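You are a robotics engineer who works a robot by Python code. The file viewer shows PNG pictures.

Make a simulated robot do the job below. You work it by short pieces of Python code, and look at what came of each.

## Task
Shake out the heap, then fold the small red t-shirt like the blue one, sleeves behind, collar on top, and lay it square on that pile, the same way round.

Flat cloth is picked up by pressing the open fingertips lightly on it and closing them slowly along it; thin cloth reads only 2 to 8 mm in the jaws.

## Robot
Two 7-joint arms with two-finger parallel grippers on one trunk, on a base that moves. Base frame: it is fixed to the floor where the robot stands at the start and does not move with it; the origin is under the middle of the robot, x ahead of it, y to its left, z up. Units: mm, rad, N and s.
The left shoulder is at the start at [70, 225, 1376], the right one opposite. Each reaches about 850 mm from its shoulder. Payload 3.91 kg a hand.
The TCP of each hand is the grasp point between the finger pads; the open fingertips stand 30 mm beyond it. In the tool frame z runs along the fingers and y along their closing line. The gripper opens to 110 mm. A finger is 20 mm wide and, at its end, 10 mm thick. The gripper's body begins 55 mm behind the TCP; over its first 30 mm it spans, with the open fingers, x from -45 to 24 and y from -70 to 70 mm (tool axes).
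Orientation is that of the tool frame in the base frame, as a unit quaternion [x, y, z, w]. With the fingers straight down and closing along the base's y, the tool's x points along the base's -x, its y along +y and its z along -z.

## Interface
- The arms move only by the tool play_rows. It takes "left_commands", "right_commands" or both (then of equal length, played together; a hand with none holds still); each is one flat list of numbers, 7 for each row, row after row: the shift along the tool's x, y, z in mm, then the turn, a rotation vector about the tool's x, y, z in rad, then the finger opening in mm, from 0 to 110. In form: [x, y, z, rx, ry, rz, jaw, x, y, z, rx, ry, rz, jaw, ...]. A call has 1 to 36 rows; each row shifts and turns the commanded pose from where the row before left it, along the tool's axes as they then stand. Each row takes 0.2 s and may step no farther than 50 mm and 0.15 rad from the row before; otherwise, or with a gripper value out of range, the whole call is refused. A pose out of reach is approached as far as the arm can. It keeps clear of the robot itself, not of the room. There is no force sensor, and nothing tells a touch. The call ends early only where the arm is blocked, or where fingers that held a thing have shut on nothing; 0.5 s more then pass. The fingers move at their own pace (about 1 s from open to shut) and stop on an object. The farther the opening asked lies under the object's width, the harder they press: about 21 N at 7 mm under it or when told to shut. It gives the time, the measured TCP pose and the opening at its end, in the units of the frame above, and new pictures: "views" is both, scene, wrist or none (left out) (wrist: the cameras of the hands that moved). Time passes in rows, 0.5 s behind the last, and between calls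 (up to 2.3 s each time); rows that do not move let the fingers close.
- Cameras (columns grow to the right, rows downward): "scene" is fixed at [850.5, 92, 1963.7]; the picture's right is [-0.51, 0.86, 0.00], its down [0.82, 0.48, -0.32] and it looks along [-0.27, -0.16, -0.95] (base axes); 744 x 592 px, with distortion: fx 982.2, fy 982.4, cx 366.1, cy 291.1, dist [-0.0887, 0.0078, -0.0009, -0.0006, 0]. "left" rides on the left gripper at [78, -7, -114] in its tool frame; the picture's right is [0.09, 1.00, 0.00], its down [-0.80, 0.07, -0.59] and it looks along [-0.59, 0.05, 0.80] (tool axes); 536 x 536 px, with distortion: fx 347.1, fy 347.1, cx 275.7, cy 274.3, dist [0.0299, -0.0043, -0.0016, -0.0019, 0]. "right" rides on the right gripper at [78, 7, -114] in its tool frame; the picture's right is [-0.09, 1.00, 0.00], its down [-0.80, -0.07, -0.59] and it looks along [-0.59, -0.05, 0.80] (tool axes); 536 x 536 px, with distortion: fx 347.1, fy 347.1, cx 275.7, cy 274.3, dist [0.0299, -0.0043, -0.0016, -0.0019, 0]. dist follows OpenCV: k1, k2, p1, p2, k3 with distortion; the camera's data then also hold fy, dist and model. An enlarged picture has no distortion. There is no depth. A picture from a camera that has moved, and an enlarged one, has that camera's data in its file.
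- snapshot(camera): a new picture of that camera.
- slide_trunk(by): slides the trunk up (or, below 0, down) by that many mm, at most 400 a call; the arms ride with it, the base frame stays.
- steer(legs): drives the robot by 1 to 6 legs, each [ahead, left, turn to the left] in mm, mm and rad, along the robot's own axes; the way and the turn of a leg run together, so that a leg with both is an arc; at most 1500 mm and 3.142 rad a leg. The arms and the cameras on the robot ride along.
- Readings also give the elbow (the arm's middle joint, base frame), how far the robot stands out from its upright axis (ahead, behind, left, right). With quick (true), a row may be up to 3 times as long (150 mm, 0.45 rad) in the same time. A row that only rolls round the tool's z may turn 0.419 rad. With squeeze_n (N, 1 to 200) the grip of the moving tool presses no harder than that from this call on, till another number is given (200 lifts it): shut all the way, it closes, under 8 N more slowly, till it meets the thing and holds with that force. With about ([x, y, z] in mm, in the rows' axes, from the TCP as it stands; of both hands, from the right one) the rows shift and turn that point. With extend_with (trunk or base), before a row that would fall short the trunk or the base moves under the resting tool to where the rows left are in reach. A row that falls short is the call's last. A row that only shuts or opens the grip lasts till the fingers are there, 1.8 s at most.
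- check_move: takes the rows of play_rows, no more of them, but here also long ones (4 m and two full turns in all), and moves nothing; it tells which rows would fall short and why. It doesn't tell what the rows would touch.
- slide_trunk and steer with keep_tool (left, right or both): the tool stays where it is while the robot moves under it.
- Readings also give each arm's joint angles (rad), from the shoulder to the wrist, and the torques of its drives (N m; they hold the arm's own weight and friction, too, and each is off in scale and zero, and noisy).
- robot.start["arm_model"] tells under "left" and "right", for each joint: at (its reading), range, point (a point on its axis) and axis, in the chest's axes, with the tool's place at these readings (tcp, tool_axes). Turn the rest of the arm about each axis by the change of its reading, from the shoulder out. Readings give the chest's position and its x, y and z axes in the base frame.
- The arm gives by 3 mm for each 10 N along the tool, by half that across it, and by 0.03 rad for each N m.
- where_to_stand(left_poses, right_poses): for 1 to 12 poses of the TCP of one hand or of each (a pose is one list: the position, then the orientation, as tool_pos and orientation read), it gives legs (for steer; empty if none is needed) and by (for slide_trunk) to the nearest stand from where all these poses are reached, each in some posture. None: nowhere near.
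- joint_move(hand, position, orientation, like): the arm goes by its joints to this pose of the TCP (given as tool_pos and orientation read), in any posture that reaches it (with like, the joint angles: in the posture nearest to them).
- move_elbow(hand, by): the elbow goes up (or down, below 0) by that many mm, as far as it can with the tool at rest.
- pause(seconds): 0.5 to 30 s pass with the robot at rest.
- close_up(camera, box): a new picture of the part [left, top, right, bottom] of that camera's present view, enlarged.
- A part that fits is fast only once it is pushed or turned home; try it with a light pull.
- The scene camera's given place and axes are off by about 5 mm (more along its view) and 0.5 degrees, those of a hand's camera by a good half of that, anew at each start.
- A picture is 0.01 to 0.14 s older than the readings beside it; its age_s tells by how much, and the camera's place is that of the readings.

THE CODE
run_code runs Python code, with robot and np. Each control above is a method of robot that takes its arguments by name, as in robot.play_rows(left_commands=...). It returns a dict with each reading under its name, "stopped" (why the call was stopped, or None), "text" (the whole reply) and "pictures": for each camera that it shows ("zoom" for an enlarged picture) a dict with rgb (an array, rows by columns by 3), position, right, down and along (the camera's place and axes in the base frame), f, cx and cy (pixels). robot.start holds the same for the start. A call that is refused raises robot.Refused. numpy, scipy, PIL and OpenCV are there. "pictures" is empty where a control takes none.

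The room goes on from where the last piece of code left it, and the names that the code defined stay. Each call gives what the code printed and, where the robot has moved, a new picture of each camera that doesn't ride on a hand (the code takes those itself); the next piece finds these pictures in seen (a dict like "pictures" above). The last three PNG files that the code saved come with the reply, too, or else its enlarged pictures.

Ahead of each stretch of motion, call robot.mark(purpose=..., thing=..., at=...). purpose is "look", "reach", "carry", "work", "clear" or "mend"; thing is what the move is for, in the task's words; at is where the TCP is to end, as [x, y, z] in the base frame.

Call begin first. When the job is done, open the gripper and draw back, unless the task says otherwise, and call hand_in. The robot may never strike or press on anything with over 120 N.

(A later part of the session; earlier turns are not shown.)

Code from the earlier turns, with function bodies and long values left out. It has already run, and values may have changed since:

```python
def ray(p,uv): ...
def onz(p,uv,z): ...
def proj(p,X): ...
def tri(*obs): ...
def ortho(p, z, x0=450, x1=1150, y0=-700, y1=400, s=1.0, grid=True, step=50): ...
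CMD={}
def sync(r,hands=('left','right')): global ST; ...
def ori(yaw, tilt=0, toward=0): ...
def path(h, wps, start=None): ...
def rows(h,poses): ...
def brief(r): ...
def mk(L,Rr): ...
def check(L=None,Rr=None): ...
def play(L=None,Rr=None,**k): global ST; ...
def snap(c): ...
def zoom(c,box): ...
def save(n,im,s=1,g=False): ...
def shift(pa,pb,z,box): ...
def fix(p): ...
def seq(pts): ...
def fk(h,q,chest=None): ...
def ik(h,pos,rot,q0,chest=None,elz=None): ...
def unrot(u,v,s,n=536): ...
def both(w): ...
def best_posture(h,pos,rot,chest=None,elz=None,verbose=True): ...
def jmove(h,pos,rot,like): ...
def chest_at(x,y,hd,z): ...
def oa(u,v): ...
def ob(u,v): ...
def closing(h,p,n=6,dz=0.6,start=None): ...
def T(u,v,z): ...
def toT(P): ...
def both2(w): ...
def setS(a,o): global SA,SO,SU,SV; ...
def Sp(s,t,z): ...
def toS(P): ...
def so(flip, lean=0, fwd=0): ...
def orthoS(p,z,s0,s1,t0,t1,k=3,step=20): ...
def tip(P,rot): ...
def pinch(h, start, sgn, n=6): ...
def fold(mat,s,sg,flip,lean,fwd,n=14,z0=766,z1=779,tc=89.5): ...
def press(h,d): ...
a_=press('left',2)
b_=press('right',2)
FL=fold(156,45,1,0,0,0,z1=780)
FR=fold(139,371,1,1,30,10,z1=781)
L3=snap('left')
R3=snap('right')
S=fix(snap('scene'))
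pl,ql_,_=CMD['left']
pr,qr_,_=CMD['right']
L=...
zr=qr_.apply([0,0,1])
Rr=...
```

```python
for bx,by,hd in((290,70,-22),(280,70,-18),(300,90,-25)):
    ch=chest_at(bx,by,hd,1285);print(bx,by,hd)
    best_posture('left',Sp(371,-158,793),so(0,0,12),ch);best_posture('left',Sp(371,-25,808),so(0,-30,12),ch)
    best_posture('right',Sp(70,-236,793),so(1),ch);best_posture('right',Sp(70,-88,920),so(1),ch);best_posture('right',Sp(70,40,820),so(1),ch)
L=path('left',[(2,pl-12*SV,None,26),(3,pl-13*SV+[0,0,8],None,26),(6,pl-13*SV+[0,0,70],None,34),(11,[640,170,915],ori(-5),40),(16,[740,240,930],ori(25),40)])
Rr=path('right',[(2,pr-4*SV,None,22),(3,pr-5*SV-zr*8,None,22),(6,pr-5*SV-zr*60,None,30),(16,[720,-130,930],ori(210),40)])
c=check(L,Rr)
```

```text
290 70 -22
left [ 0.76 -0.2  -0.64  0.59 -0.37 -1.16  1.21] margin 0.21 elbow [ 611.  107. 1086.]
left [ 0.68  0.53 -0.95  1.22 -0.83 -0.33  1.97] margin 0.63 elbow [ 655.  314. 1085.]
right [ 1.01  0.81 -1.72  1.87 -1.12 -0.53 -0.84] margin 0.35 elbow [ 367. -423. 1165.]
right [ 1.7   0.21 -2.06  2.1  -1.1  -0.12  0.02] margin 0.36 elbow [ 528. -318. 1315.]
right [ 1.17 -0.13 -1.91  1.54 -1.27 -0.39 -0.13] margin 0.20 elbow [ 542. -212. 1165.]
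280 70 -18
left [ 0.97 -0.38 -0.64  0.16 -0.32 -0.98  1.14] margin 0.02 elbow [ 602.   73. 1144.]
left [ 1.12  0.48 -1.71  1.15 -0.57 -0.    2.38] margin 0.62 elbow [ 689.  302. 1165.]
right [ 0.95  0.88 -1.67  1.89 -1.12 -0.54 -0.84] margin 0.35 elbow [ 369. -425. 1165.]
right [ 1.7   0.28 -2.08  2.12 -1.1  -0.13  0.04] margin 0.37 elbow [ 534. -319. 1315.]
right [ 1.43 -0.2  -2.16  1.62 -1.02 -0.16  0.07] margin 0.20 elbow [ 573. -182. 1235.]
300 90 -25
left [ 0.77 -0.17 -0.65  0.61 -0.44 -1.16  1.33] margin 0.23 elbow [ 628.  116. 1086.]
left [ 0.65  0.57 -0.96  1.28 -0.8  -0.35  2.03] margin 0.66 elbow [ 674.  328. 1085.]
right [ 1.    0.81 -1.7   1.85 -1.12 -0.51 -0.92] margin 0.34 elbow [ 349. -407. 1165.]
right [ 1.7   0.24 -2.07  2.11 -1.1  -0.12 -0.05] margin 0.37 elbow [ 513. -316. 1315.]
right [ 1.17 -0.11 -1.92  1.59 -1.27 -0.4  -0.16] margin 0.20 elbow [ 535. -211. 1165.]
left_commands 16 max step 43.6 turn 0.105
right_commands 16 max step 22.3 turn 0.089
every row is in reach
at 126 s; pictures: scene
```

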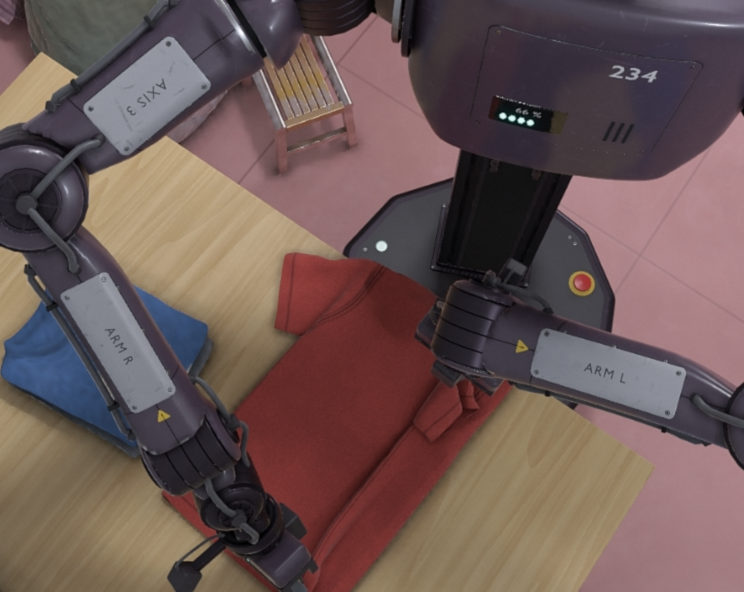

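```python
robot.mark(purpose='clear',thing='left side of the red t-shirt',at=[740,240,930])
play(L,Rr)
S=fix(snap('scene'));Sa=S
robot.mark(purpose='reach',thing='right sleeve and hem corner of the red t-shirt',at=[797,-47,930])
r=robot.steer(legs=[[6,103,-0.778]]);sync(r);brief(r)
S=fix(snap('scene'));save('a',np.hstack([orthoS(Sa,772,-60,420,-260,140,1.8),orthoS(S,772,-60,420,-260,140,1.8)]))
L3=snap('left');R3=snap('right');save('b',np.hstack([L3['rgb'][::-1,::-1],R3['rgb']]),1.4,True)
```

```text
t 129.8 stopped None base [289.7, -12.4, 0.342] chest z 1286.2
left [739.6, 239.7, 929.2] err [-0.4 -0.3 -0.8] rot err 0.007 open 40.7 elbow [521.0, 406.0, 1285.0] q [1.59, 0.358, -1.902, 1.461, -1.248, 0.054, 2.77]
right [719.6, -128.2, 930.7] err [-0.4  1.8  0.7] rot err 0.004 open 39.6 elbow [663.0, -385.0, 1310.0] q [1.792, 1.077, -2.175, 2.15, -1.173, -0.134, -0.735]
t 132.4 stopped None base [299.1, 92.0, -0.446] chest z 1286.2
left [793.2, -51.0, 929.1] err [0. 0. 0.] rot err 0.000 open 40.7 elbow [756.0, 222.0, 1285.0] q [1.59, 0.358, -1.902, 1.461, -1.248, 0.054, 2.77]
right [519.1, -297.9, 930.4] err [0. 0. 0.] rot err 0.000 open 39.6 elbow [297.0, -439.0, 1310.0] q [1.792, 1.08, -2.175, 2.149, -1.173, -0.134, -0.737]
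at 132 s; pictures: scene, a.png, b.png
```

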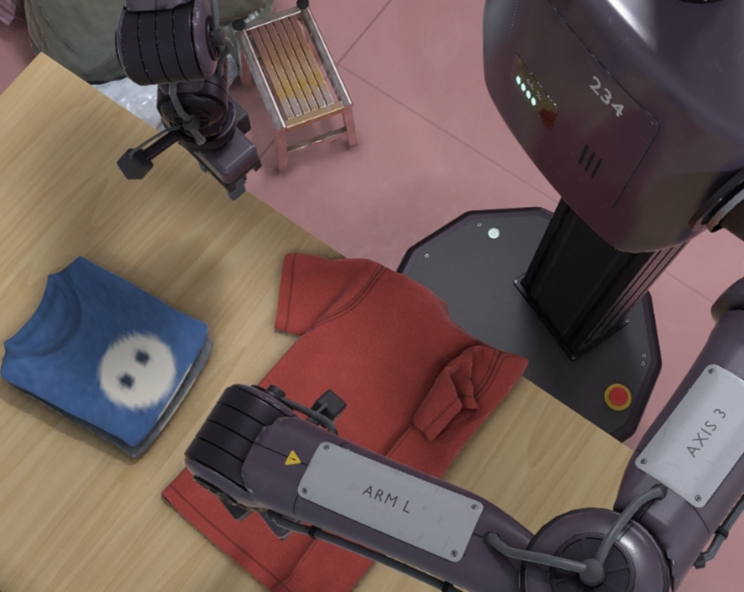

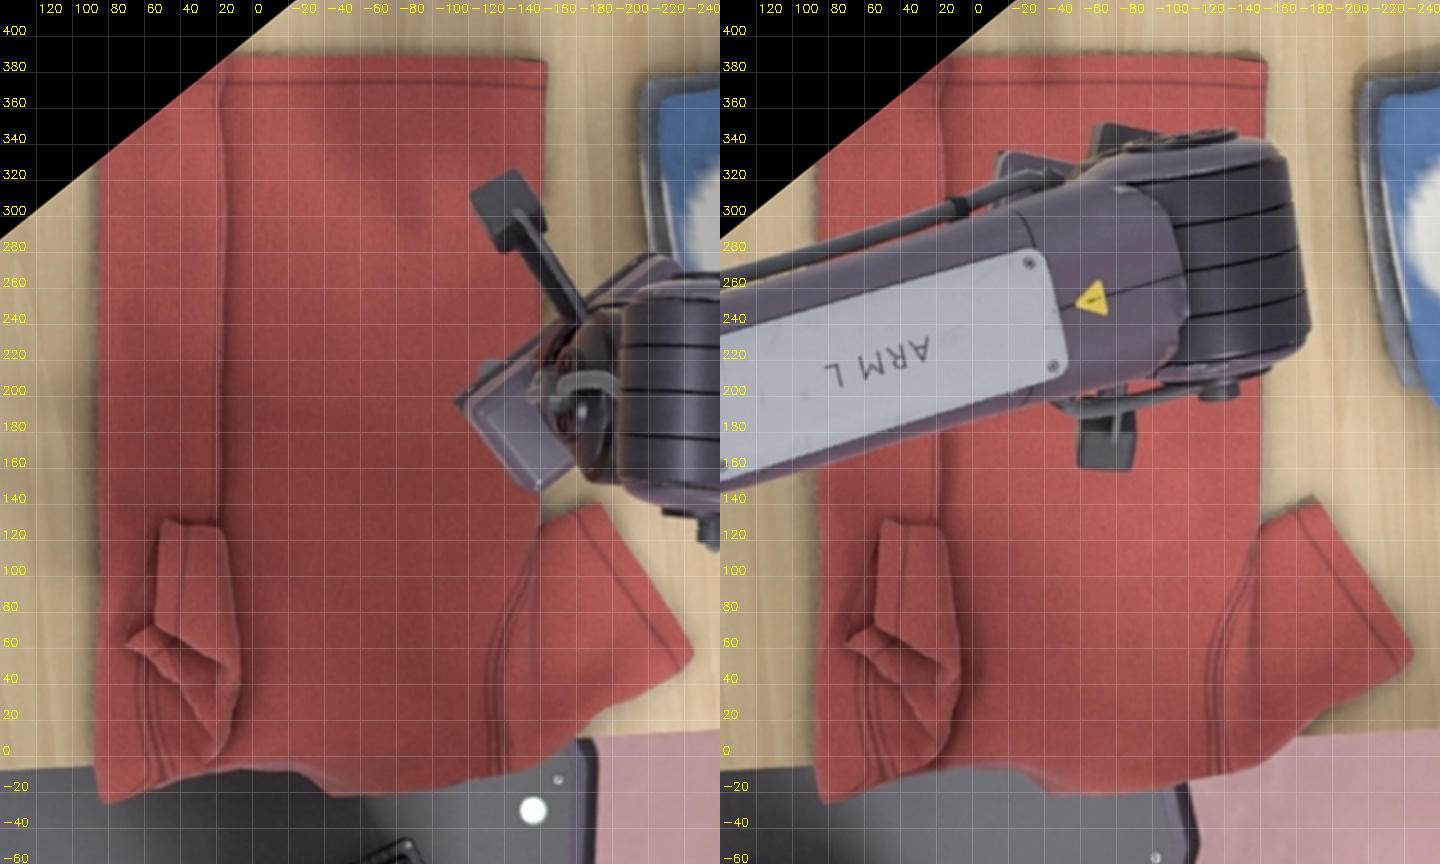

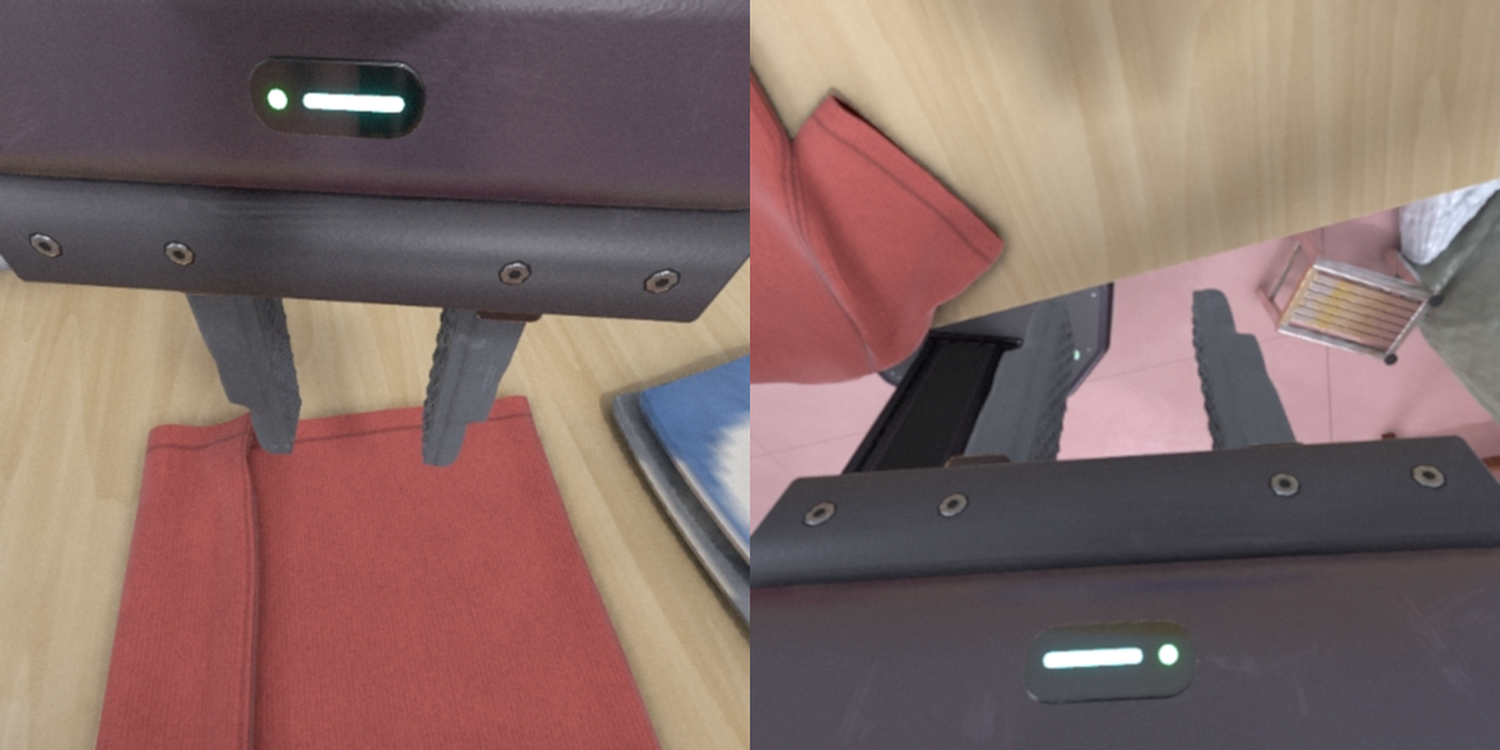

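```python
print(toS(onz(L3,[unrot(526,397,1.4),unrot(660,748,1.4),unrot(149,430,1.4),unrot(97,745,1.4)],766)).round(1))
print(toS(onz(R3,[((1004-750)/1.4,246/1.4),((832-750)/1.4,97/1.4),((793-750)/1.4,140/1.4)],768)).round(1))
ZE=fix(zoom('scene',[395,330,535,445]));save('a',ZE,1.4,True)
ZB=zoom('right',[0,50,230,280]);save('b',ZB,1.6,True)
```

```text
[[ 386.2 -158.9  766. ]
 [ 203.3 -158.1  766. ]
 [ 391.1   88.5  766. ]
 [ 233.3   88.3  766. ]]
[[  57.  -243.6  768. ]
 [ 142.8 -189.8  768. ]
 [ 129.7 -159.9  768. ]]
at 132 s; pictures: a.png, b.png
```

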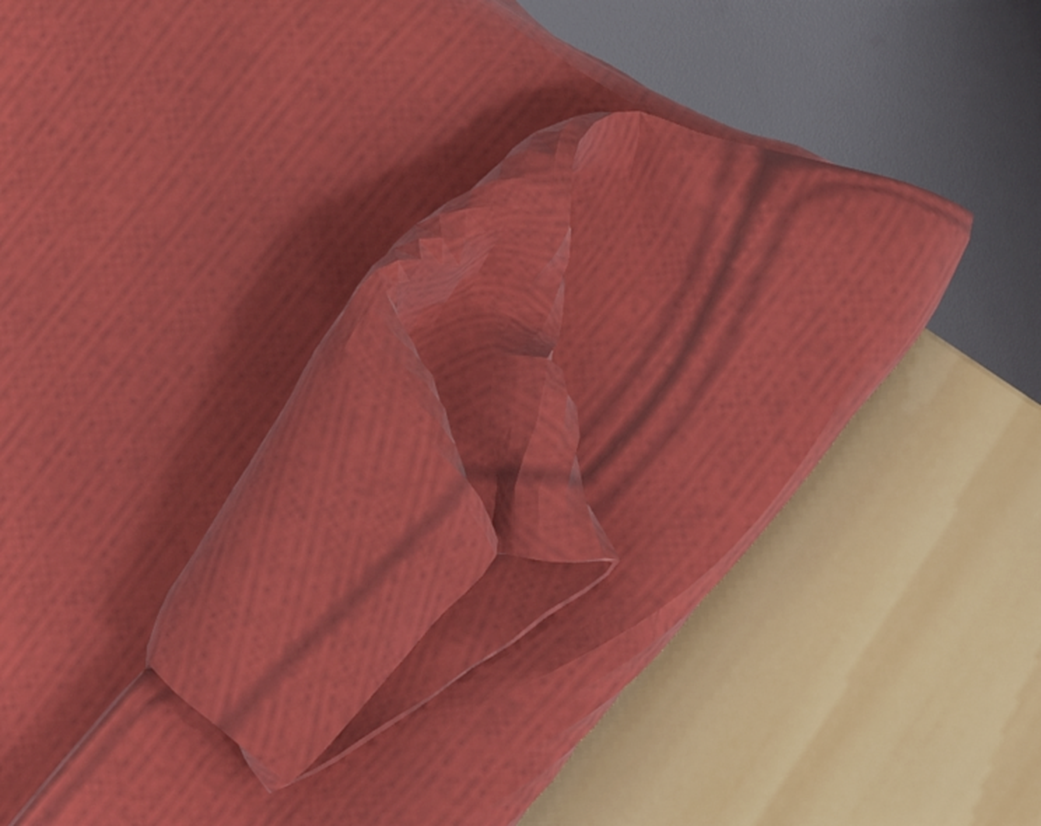

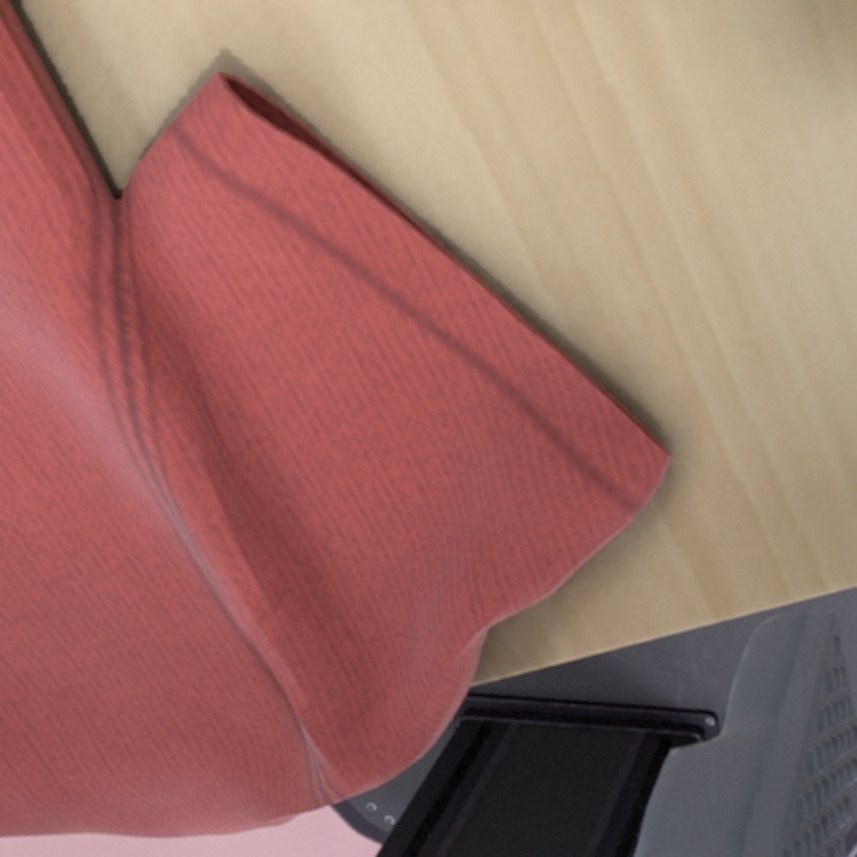

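```python
L=path('left',[(10,Sp(72,58,875),so(0),40)])
Rr=path('right',[(10,Sp(62,-240,880),so(1),40)])
c=check(L+[[Sp(72,58,805),so(0),40],[Sp(72,10,850),so(0),40],[Sp(72,-45,810),so(0),40]],None)
ZS=ZE
if 'short' not in c['text']:
    robot.mark(purpose='mend',thing='left sleeve of the red t-shirt',at=[float(v) for v in Sp(72,58,805)])
    play(L,None)
    ZA=zoom('left',[150,60,390,300]);save('a',ZA['rgb'][::-1,::-1],1.8,True)
```

```text
left_commands 13 max step 70.0 turn 0.021
left hand would fall short: row 5, 6, 7, 8, 9, 10, 11, 12, 13 (row 5: joint 5, 7 at its end (1 is at the shoulder); short by 9.0 mm and 0.017 rad; another posture of the arm reaches the last pose; with extend_with the robot looks for a place from which the rows are in reach)
at 132 s; pictures: scene
```

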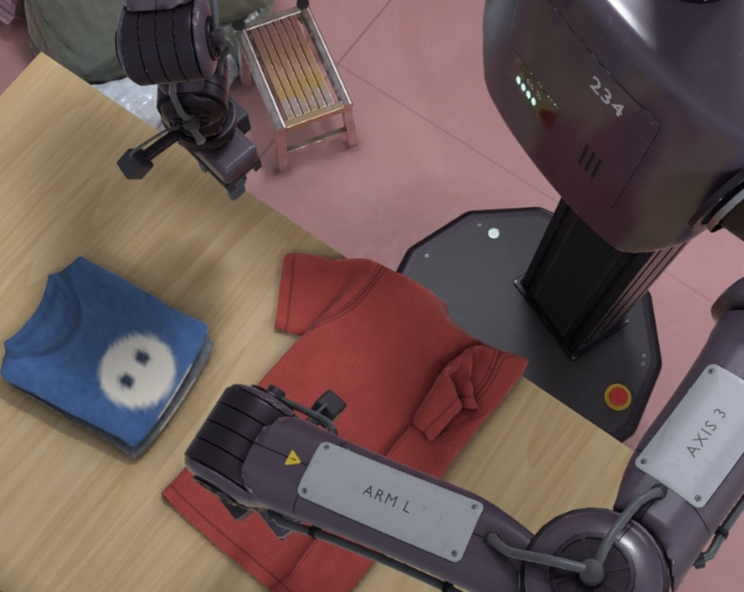

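```python
Rr=path('right',[(13,Sp(72,58,875),so(1,8),40)])
c=check(None,Rr+[[Sp(72,58,805),so(1,8),40],[Sp(72,10,850),so(1),40],[Sp(72,-45,810),so(1,-15),40]])
if 'short' not in c['text']:
    robot.mark(purpose='mend',thing='left sleeve of the red t-shirt',at=[float(v) for v in Sp(72,58,805)])
    play(None,Rr)
    ZA=zoom('right',[150,40,390,280]);save('a',ZA,1.8,True)
```

```text
right_commands 16 max step 70.0 turn 0.262
every row is in reach
t 136.1 stopped None base [299.1, 92.1, -0.446] chest z 1286.1
left [794.0, -49.1, 929.0] err [ 0.8  1.9 -0.1] rot err 0.002 open 40.7 elbow [756.0, 222.0, 1285.0] q [1.59, 0.358, -1.902, 1.463, -1.248, 0.054, 2.77]
right [579.3, 79.9, 874.0] err [ 0.1  1.1 -1. ] rot err 0.006 open 39.6 elbow [549.0, -225.0, 1226.0] q [1.393, -0.086, -1.944, 1.782, -1.117, -0.25, -0.038]
at 136 s; pictures: scene, a.png
```

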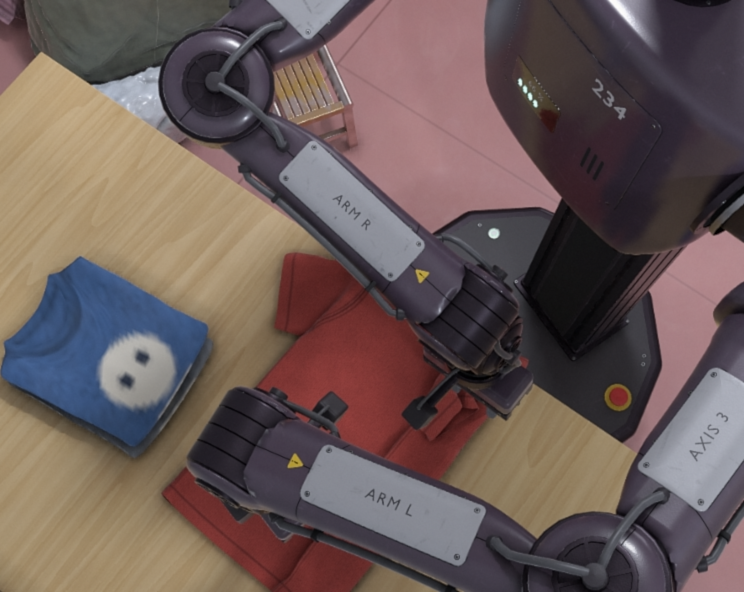

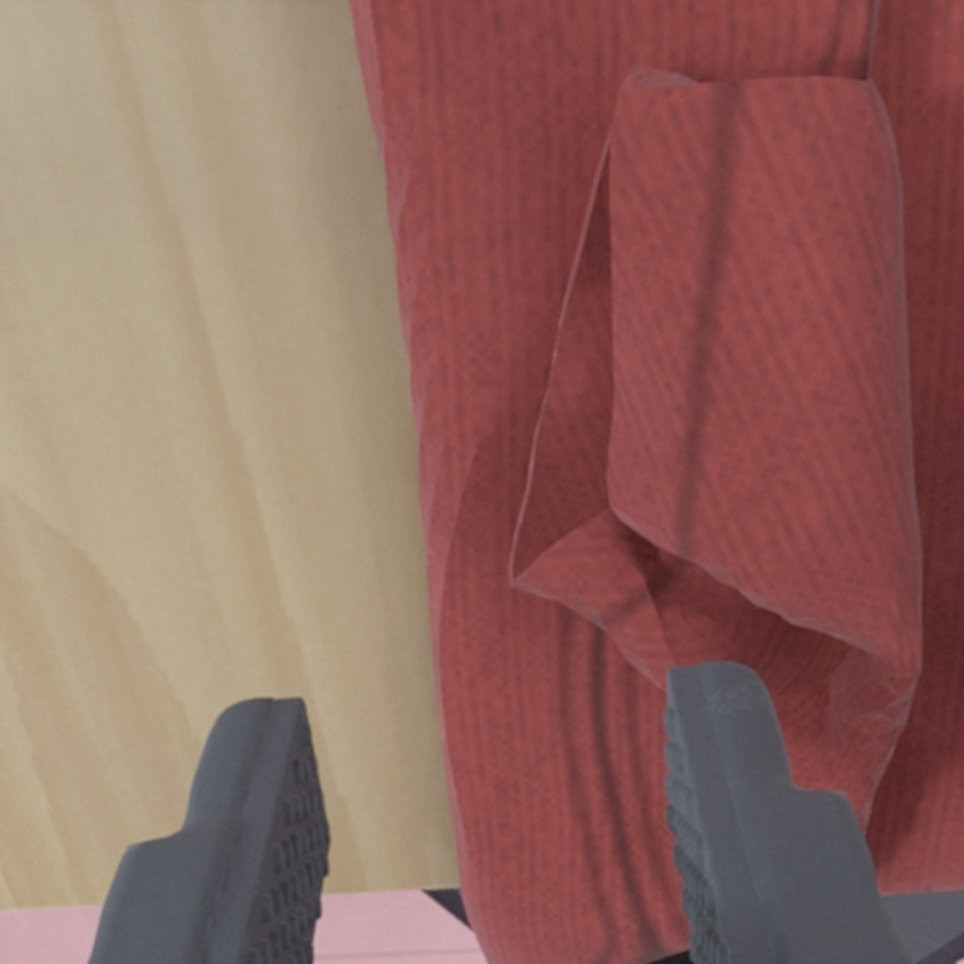

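```python
for n,a_,b_ in [('tip',(612,560),(512,580)),('upper kink',(497,552),(610,510)),('underarm',(275,790),(632,72)),('armpit',(150,665),(870,80)),('fold kink',(390,285),(912,680))]:
    X,e=tri((ZS,np.array(a_)/1.4),(ZA,np.array(b_)/1.8));print(n,toS(X).round(1),np.round(e,1))
```

```text
tip [ 63.9  71.2 777. ] [0.1 0.1]
upper kink [ 75.7  55.  780. ] [0.1 0.1]
underarm [130.9  50.1 773.5] [0. 0.]
armpit [128.1  20.4 777.8] [0.2 0.2]
fold kink [ 53.8  12.2 794.9] [1.4 1.4]
at 136 s; pictures: none, as the robot has not moved
```

```python
q=so(1,8)
Rr=path('right',[(3,tip(Sp(71,61,790),q),q,34),(5,tip(Sp(71,61,773),q),q,34)])
Rr+=closing('right',Rr[-1][0],n=4,dz=0.4,start=Rr[-1])
play(None,Rr)
ZA=zoom('right',[150,80,390,320]);save('a',ZA,1.6,True)
```

```text
t 144.6 stopped None base [299.1, 92.1, -0.446] chest z 1286.1
left [794.0, -49.2, 929.0] err [ 0.8  1.8 -0.1] rot err 0.000 open 40.7 elbow [756.0, 222.0, 1285.0] q [1.59, 0.358, -1.902, 1.463, -1.248, 0.054, 2.77]
right [577.9, 78.2, 802.0] err [-0.1  0.5 -1.1] rot err 0.006 open 4.1 elbow [541.0, -214.0, 1187.0] q [1.264, -0.112, -2.079, 1.623, -0.974, -0.316, -0.175]
at 145 s; pictures: scene, a.png
```

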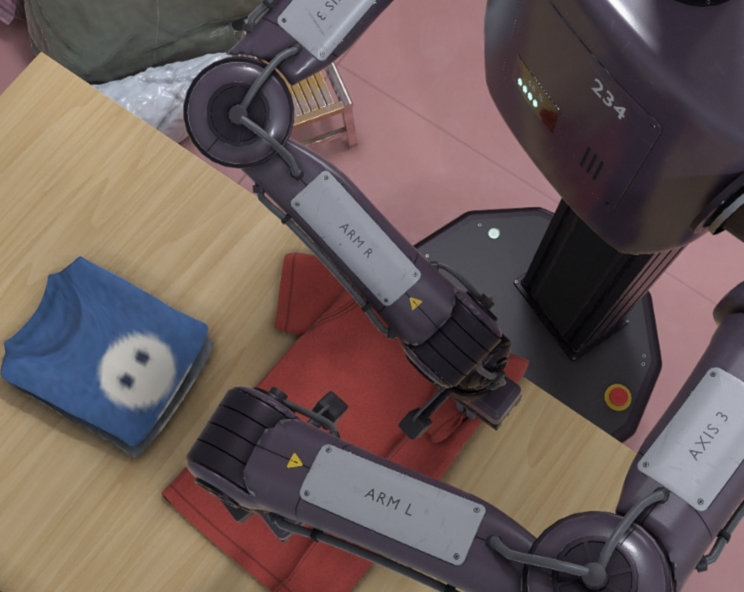

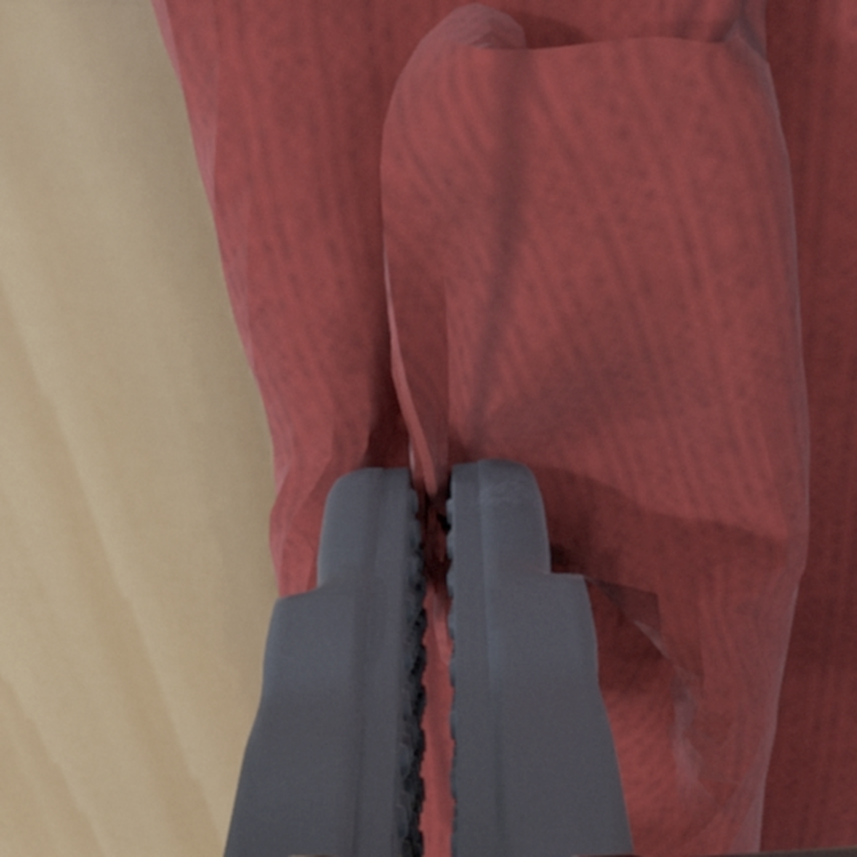

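```python
q=so(1,10)
robot.mark(purpose='mend',thing='draw the left sleeve flat',at=[float(v) for v in Sp(68,-60,805)])
play(None,path('right',[(4,tip(Sp(70,45,803),q),q,0)]))
ZA=zoom('right',[130,60,410,340]);save('a',ZA,1.6,True)
```

```text
t 146.0 stopped None base [299.1, 92.1, -0.446] chest z 1286.1
left [794.0, -49.1, 929.0] err [ 0.8  1.9 -0.1] rot err 0.000 open 40.7 elbow [756.0, 222.0, 1285.0] q [1.59, 0.358, -1.902, 1.463, -1.248, 0.054, 2.77]
right [574.3, 61.2, 831.6] err [-0.3  0.2 -0.9] rot err 0.008 open 4.1 elbow [537.0, -245.0, 1205.0] q [1.325, -0.01, -2.035, 1.759, -0.984, -0.307, -0.162]
at 146 s; pictures: scene, a.png
```

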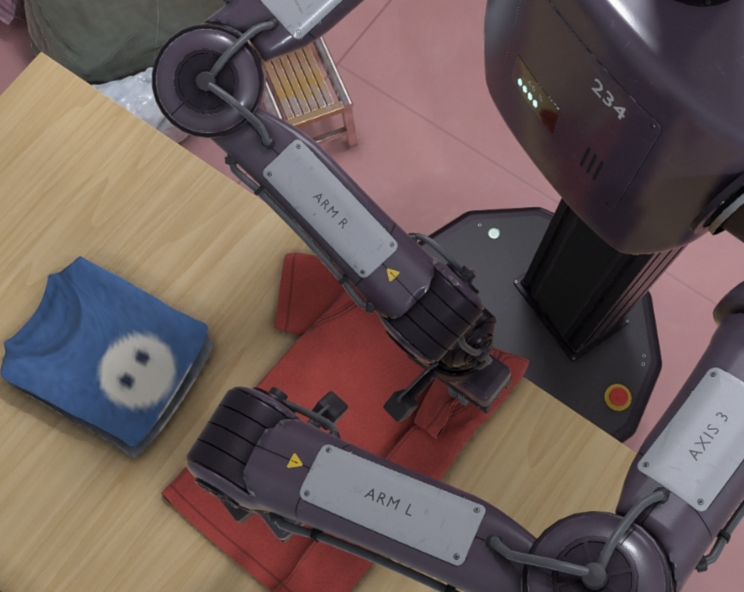

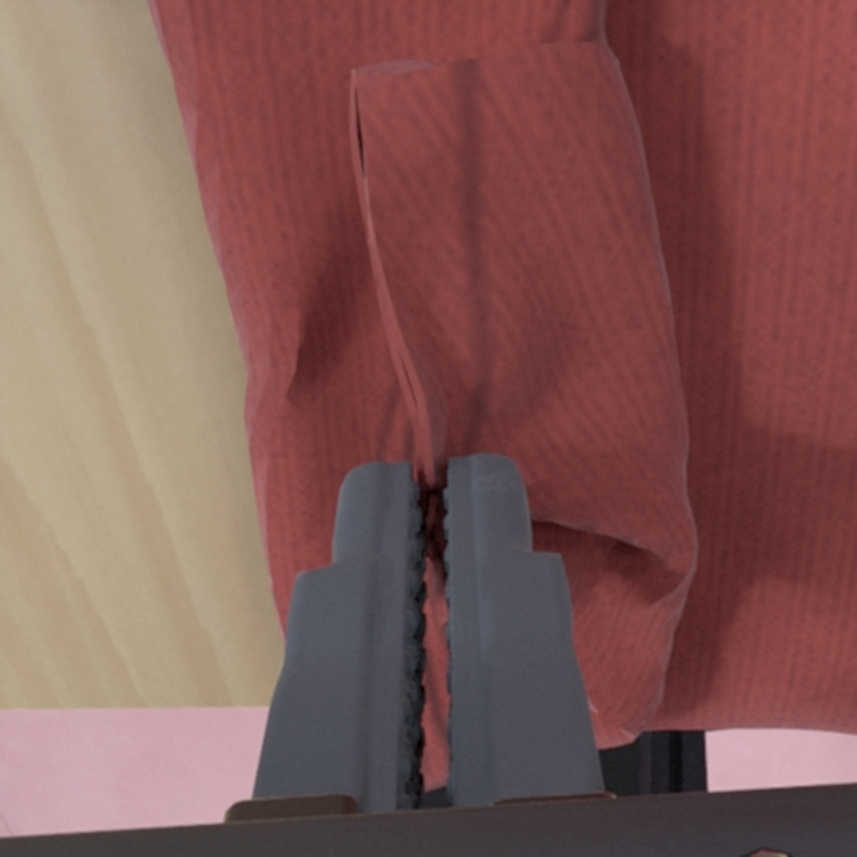

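```python
q1=so(1,16);q2=so(1,25)
Rr=path('right',[(3,tip(Sp(69,5,814),q1),q1,0),(6,tip(Sp(68,-34,797),q2),q2,0),(8,tip(Sp(68,-45,781),q2),q2,0)])
p=Rr[-1][0];zr=q2.apply([0,0,1])
Rr+=path('right',[(2,p-4*SV,None,22),(3,p-5*SV-zr*8,None,22),(6,p-5*SV-zr*55,None,30)],Rr[-1])
qn=so(1);qf=so(0,0,12)
Rr+=path('right',[(8,tip(Sp(66,-238,825),qn),qn,42)],Rr[-1])
L=[list(CMD['left'])]*12+path('left',[(10,tip(Sp(366,-156,825),qf),qf,40)])
FL=fold(138,369,-1,0,30,12,z1=781);FR=fold(217,66,-1,1,0,0,z1=788)
c=check(L+[[tip(Sp(369,-157,764),qf),qf,40]]+FL[1::2],Rr+[[tip(Sp(66,-238,764),qn),qn,40]]+FR[1::2])
if 'short' not in c['text']:
    play(L,Rr)
    S=fix(snap('scene'));save('a',orthoS(S,772,-60,420,-260,140,1.8))
    L3=snap('left');R3=snap('right');save('b',np.hstack([L3['rgb'][::-1,::-1],R3['rgb']]),1.4,True)
```

```text
left_commands 30 max step 61.1 turn 0.075
right_commands 30 max step 76.2 turn 0.055
every row is in reach
t 151.6 stopped None base [299.1, 92.1, -0.446] chest z 1285.9
left [833.7, -174.7, 855.5] err [ 0.6 -0.2  1.2] rot err 0.002 open 40.7 elbow [694.0, 96.0, 1208.0] q [1.318, -0.113, -1.794, 0.698, -1.159, -0.209, 2.693]
right [530.0, -213.3, 855.3] err [-0.5 -0.   0.3] rot err 0.004 open 41.8 elbow [393.0, -414.0, 1273.0] q [1.564, 0.75, -2.203, 2.07, -1.0, -0.295, -0.63]
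at 152 s; pictures: scene, a.png, b.png
```

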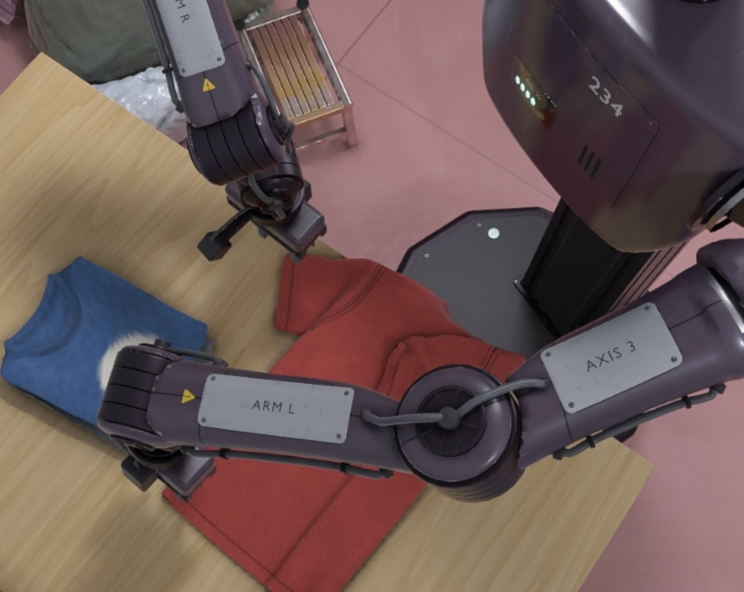

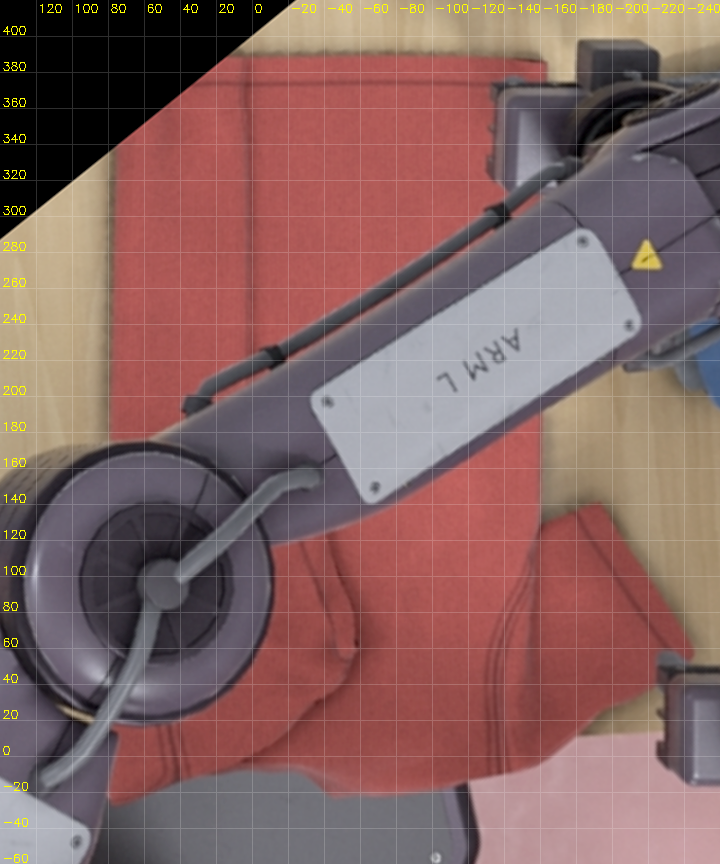

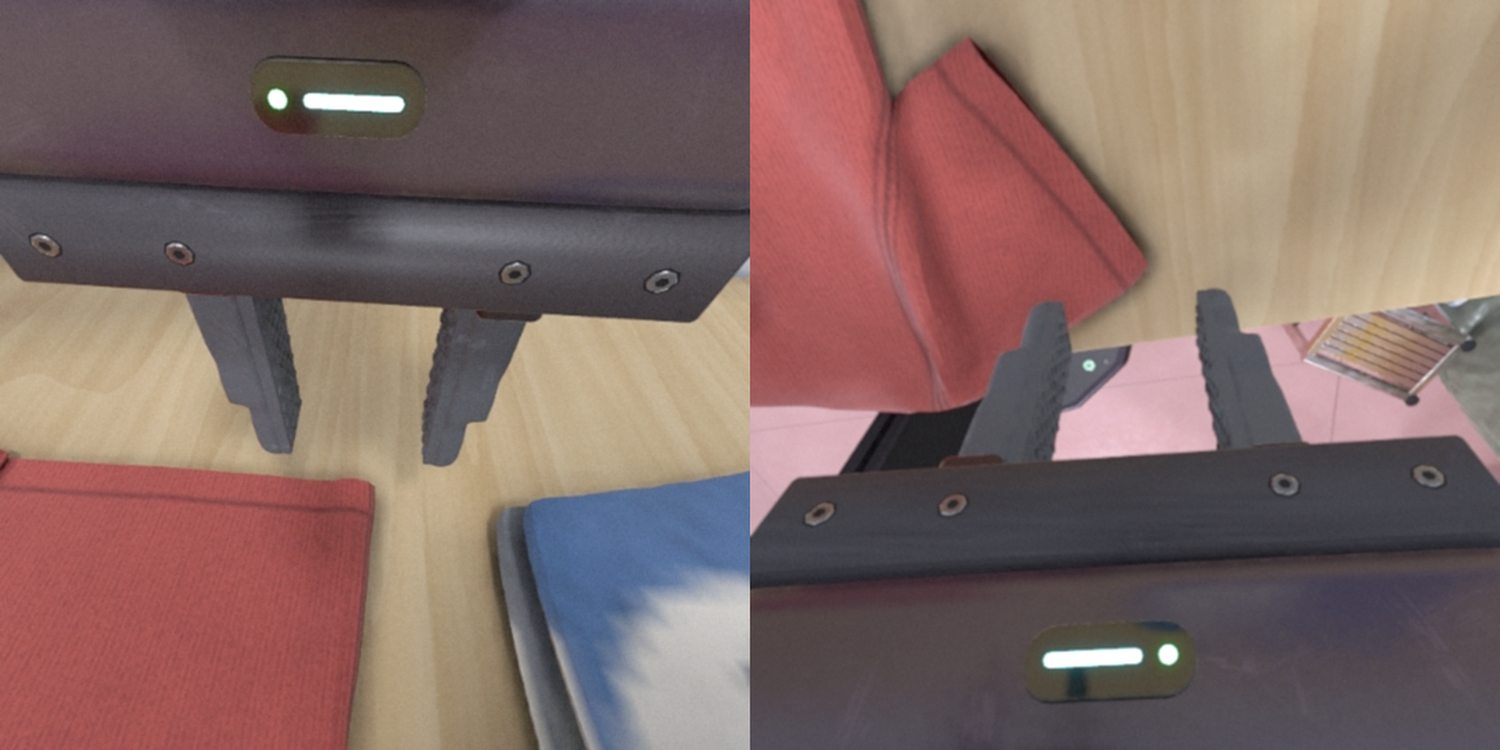

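```python
L=path('left',[(3,tip(Sp(369,-157,778),qf),qf,40),(6,tip(Sp(369,-157,762.5),qf),qf,40)])
Rr=path('right',[(3,tip(Sp(66,-238,778),qn),qn,42),(6,tip(Sp(66,-238,762),qn),qn,42)])
L+=pinch('left',L[-1],SV);Rr+=pinch('right',Rr[-1],SV)
robot.mark(purpose='reach',thing='right sleeve and hem corner of the red t-shirt',at=[float(v) for v in L[-1][0]])
play(L,Rr)
L3=zoom('left',[160,90,400,330]);R3=zoom('right',[160,90,400,330]);save('b',np.hstack([L3['rgb'][::-1,::-1],R3['rgb']]),1.4,True)
```

```text
t 156.1 stopped None base [299.1, 92.0, -0.446] chest z 1286.1
left [839.0, -158.9, 794.3] err [ 0.5 -1.2  2.5] rot err 0.004 open 3.7 elbow [663.0, 129.0, 1113.0] q [0.915, -0.066, -0.993, 0.607, -0.927, -0.918, 1.958]
right [532.4, -194.3, 792.9] err [-0.9 -0.3  0.9] rot err 0.004 open 3.0 elbow [410.0, -398.0, 1223.0] q [1.356, 0.661, -2.168, 1.908, -0.913, -0.394, -0.698]
at 157 s; pictures: scene, b.png
```

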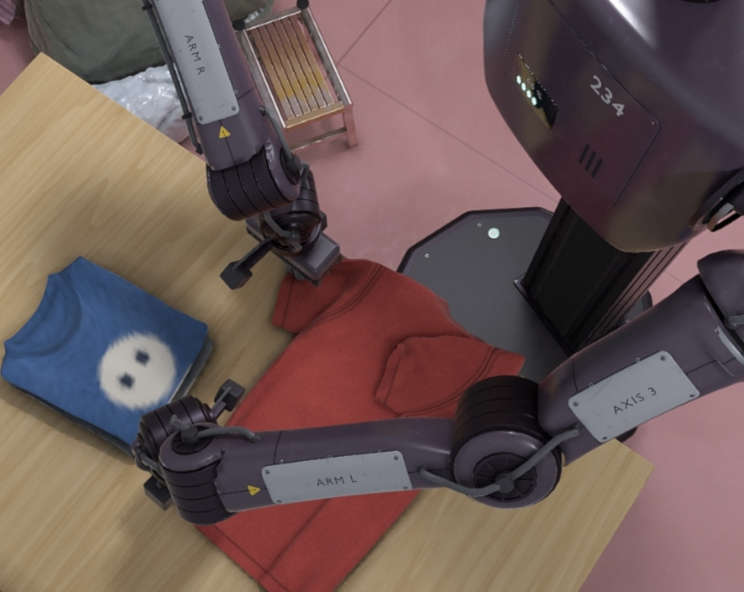

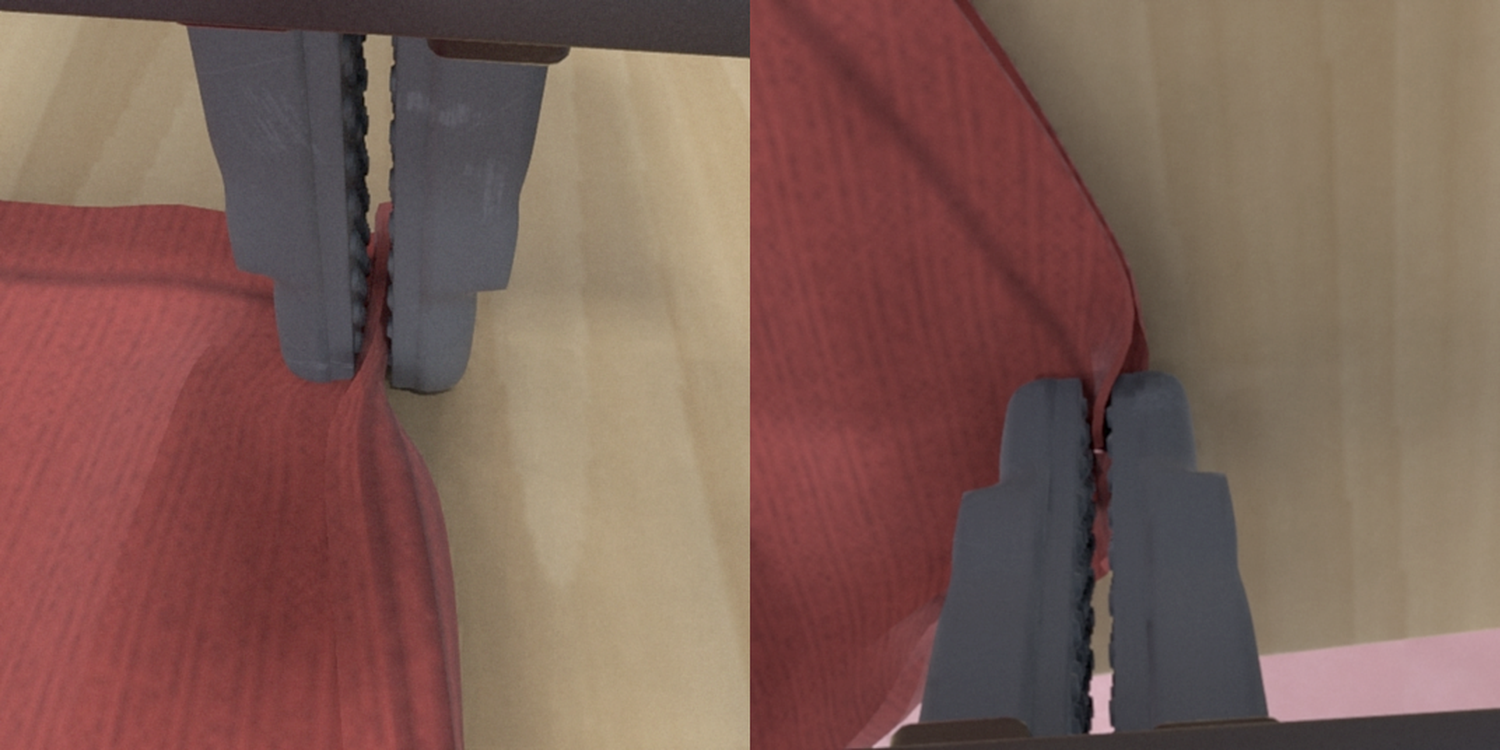

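```python
FL=fold(137,369,-1,0,30,12,n=16,z1=781,tc=93.5);FR=fold(216,66,-1,1,0,0,n=16,z1=786,tc=94.5)
c=check(FL,FR)
if 'short' not in c['text']:
    robot.mark(purpose='work',thing='fold the right side of the red t-shirt',at=[float(v) for v in FR[-1][0]])
    play(FL,FR)
    L3=snap('left');R3=snap('right');save('b',np.hstack([L3['rgb'][::-1,::-1],R3['rgb']]),1.4,True)
    S=fix(snap('scene'));save('a',np.hstack([orthoS(S,772,-60,420,-140,140,2),orthoS(L3,772,-60,420,-140,140,2),orthoS(R3,772,-60,420,-140,140,2)]))
```

```text
left_commands 16 max step 12.8 turn 0.033
right_commands 16 max step 32.3 turn 0.000
every row is in reach
t 164.7 stopped None base [299.1, 92.1, -0.446] chest z 1285.6
left [853.5, -54.1, 807.6] err [-0.2 -0.   1.2] rot err 0.005 open 3.7 elbow [648.0, 321.0, 1059.0] q [0.522, 0.496, -0.74, 1.311, -0.852, -0.483, 1.906]
right [569.2, 50.6, 815.3] err [ 0.2  0.2 -0.7] rot err 0.003 open 3.0 elbow [547.0, -208.0, 1200.0] q [1.309, -0.138, -2.07, 1.658, -1.133, -0.305, -0.07]
at 165 s; pictures: scene, b.png, a.png
```

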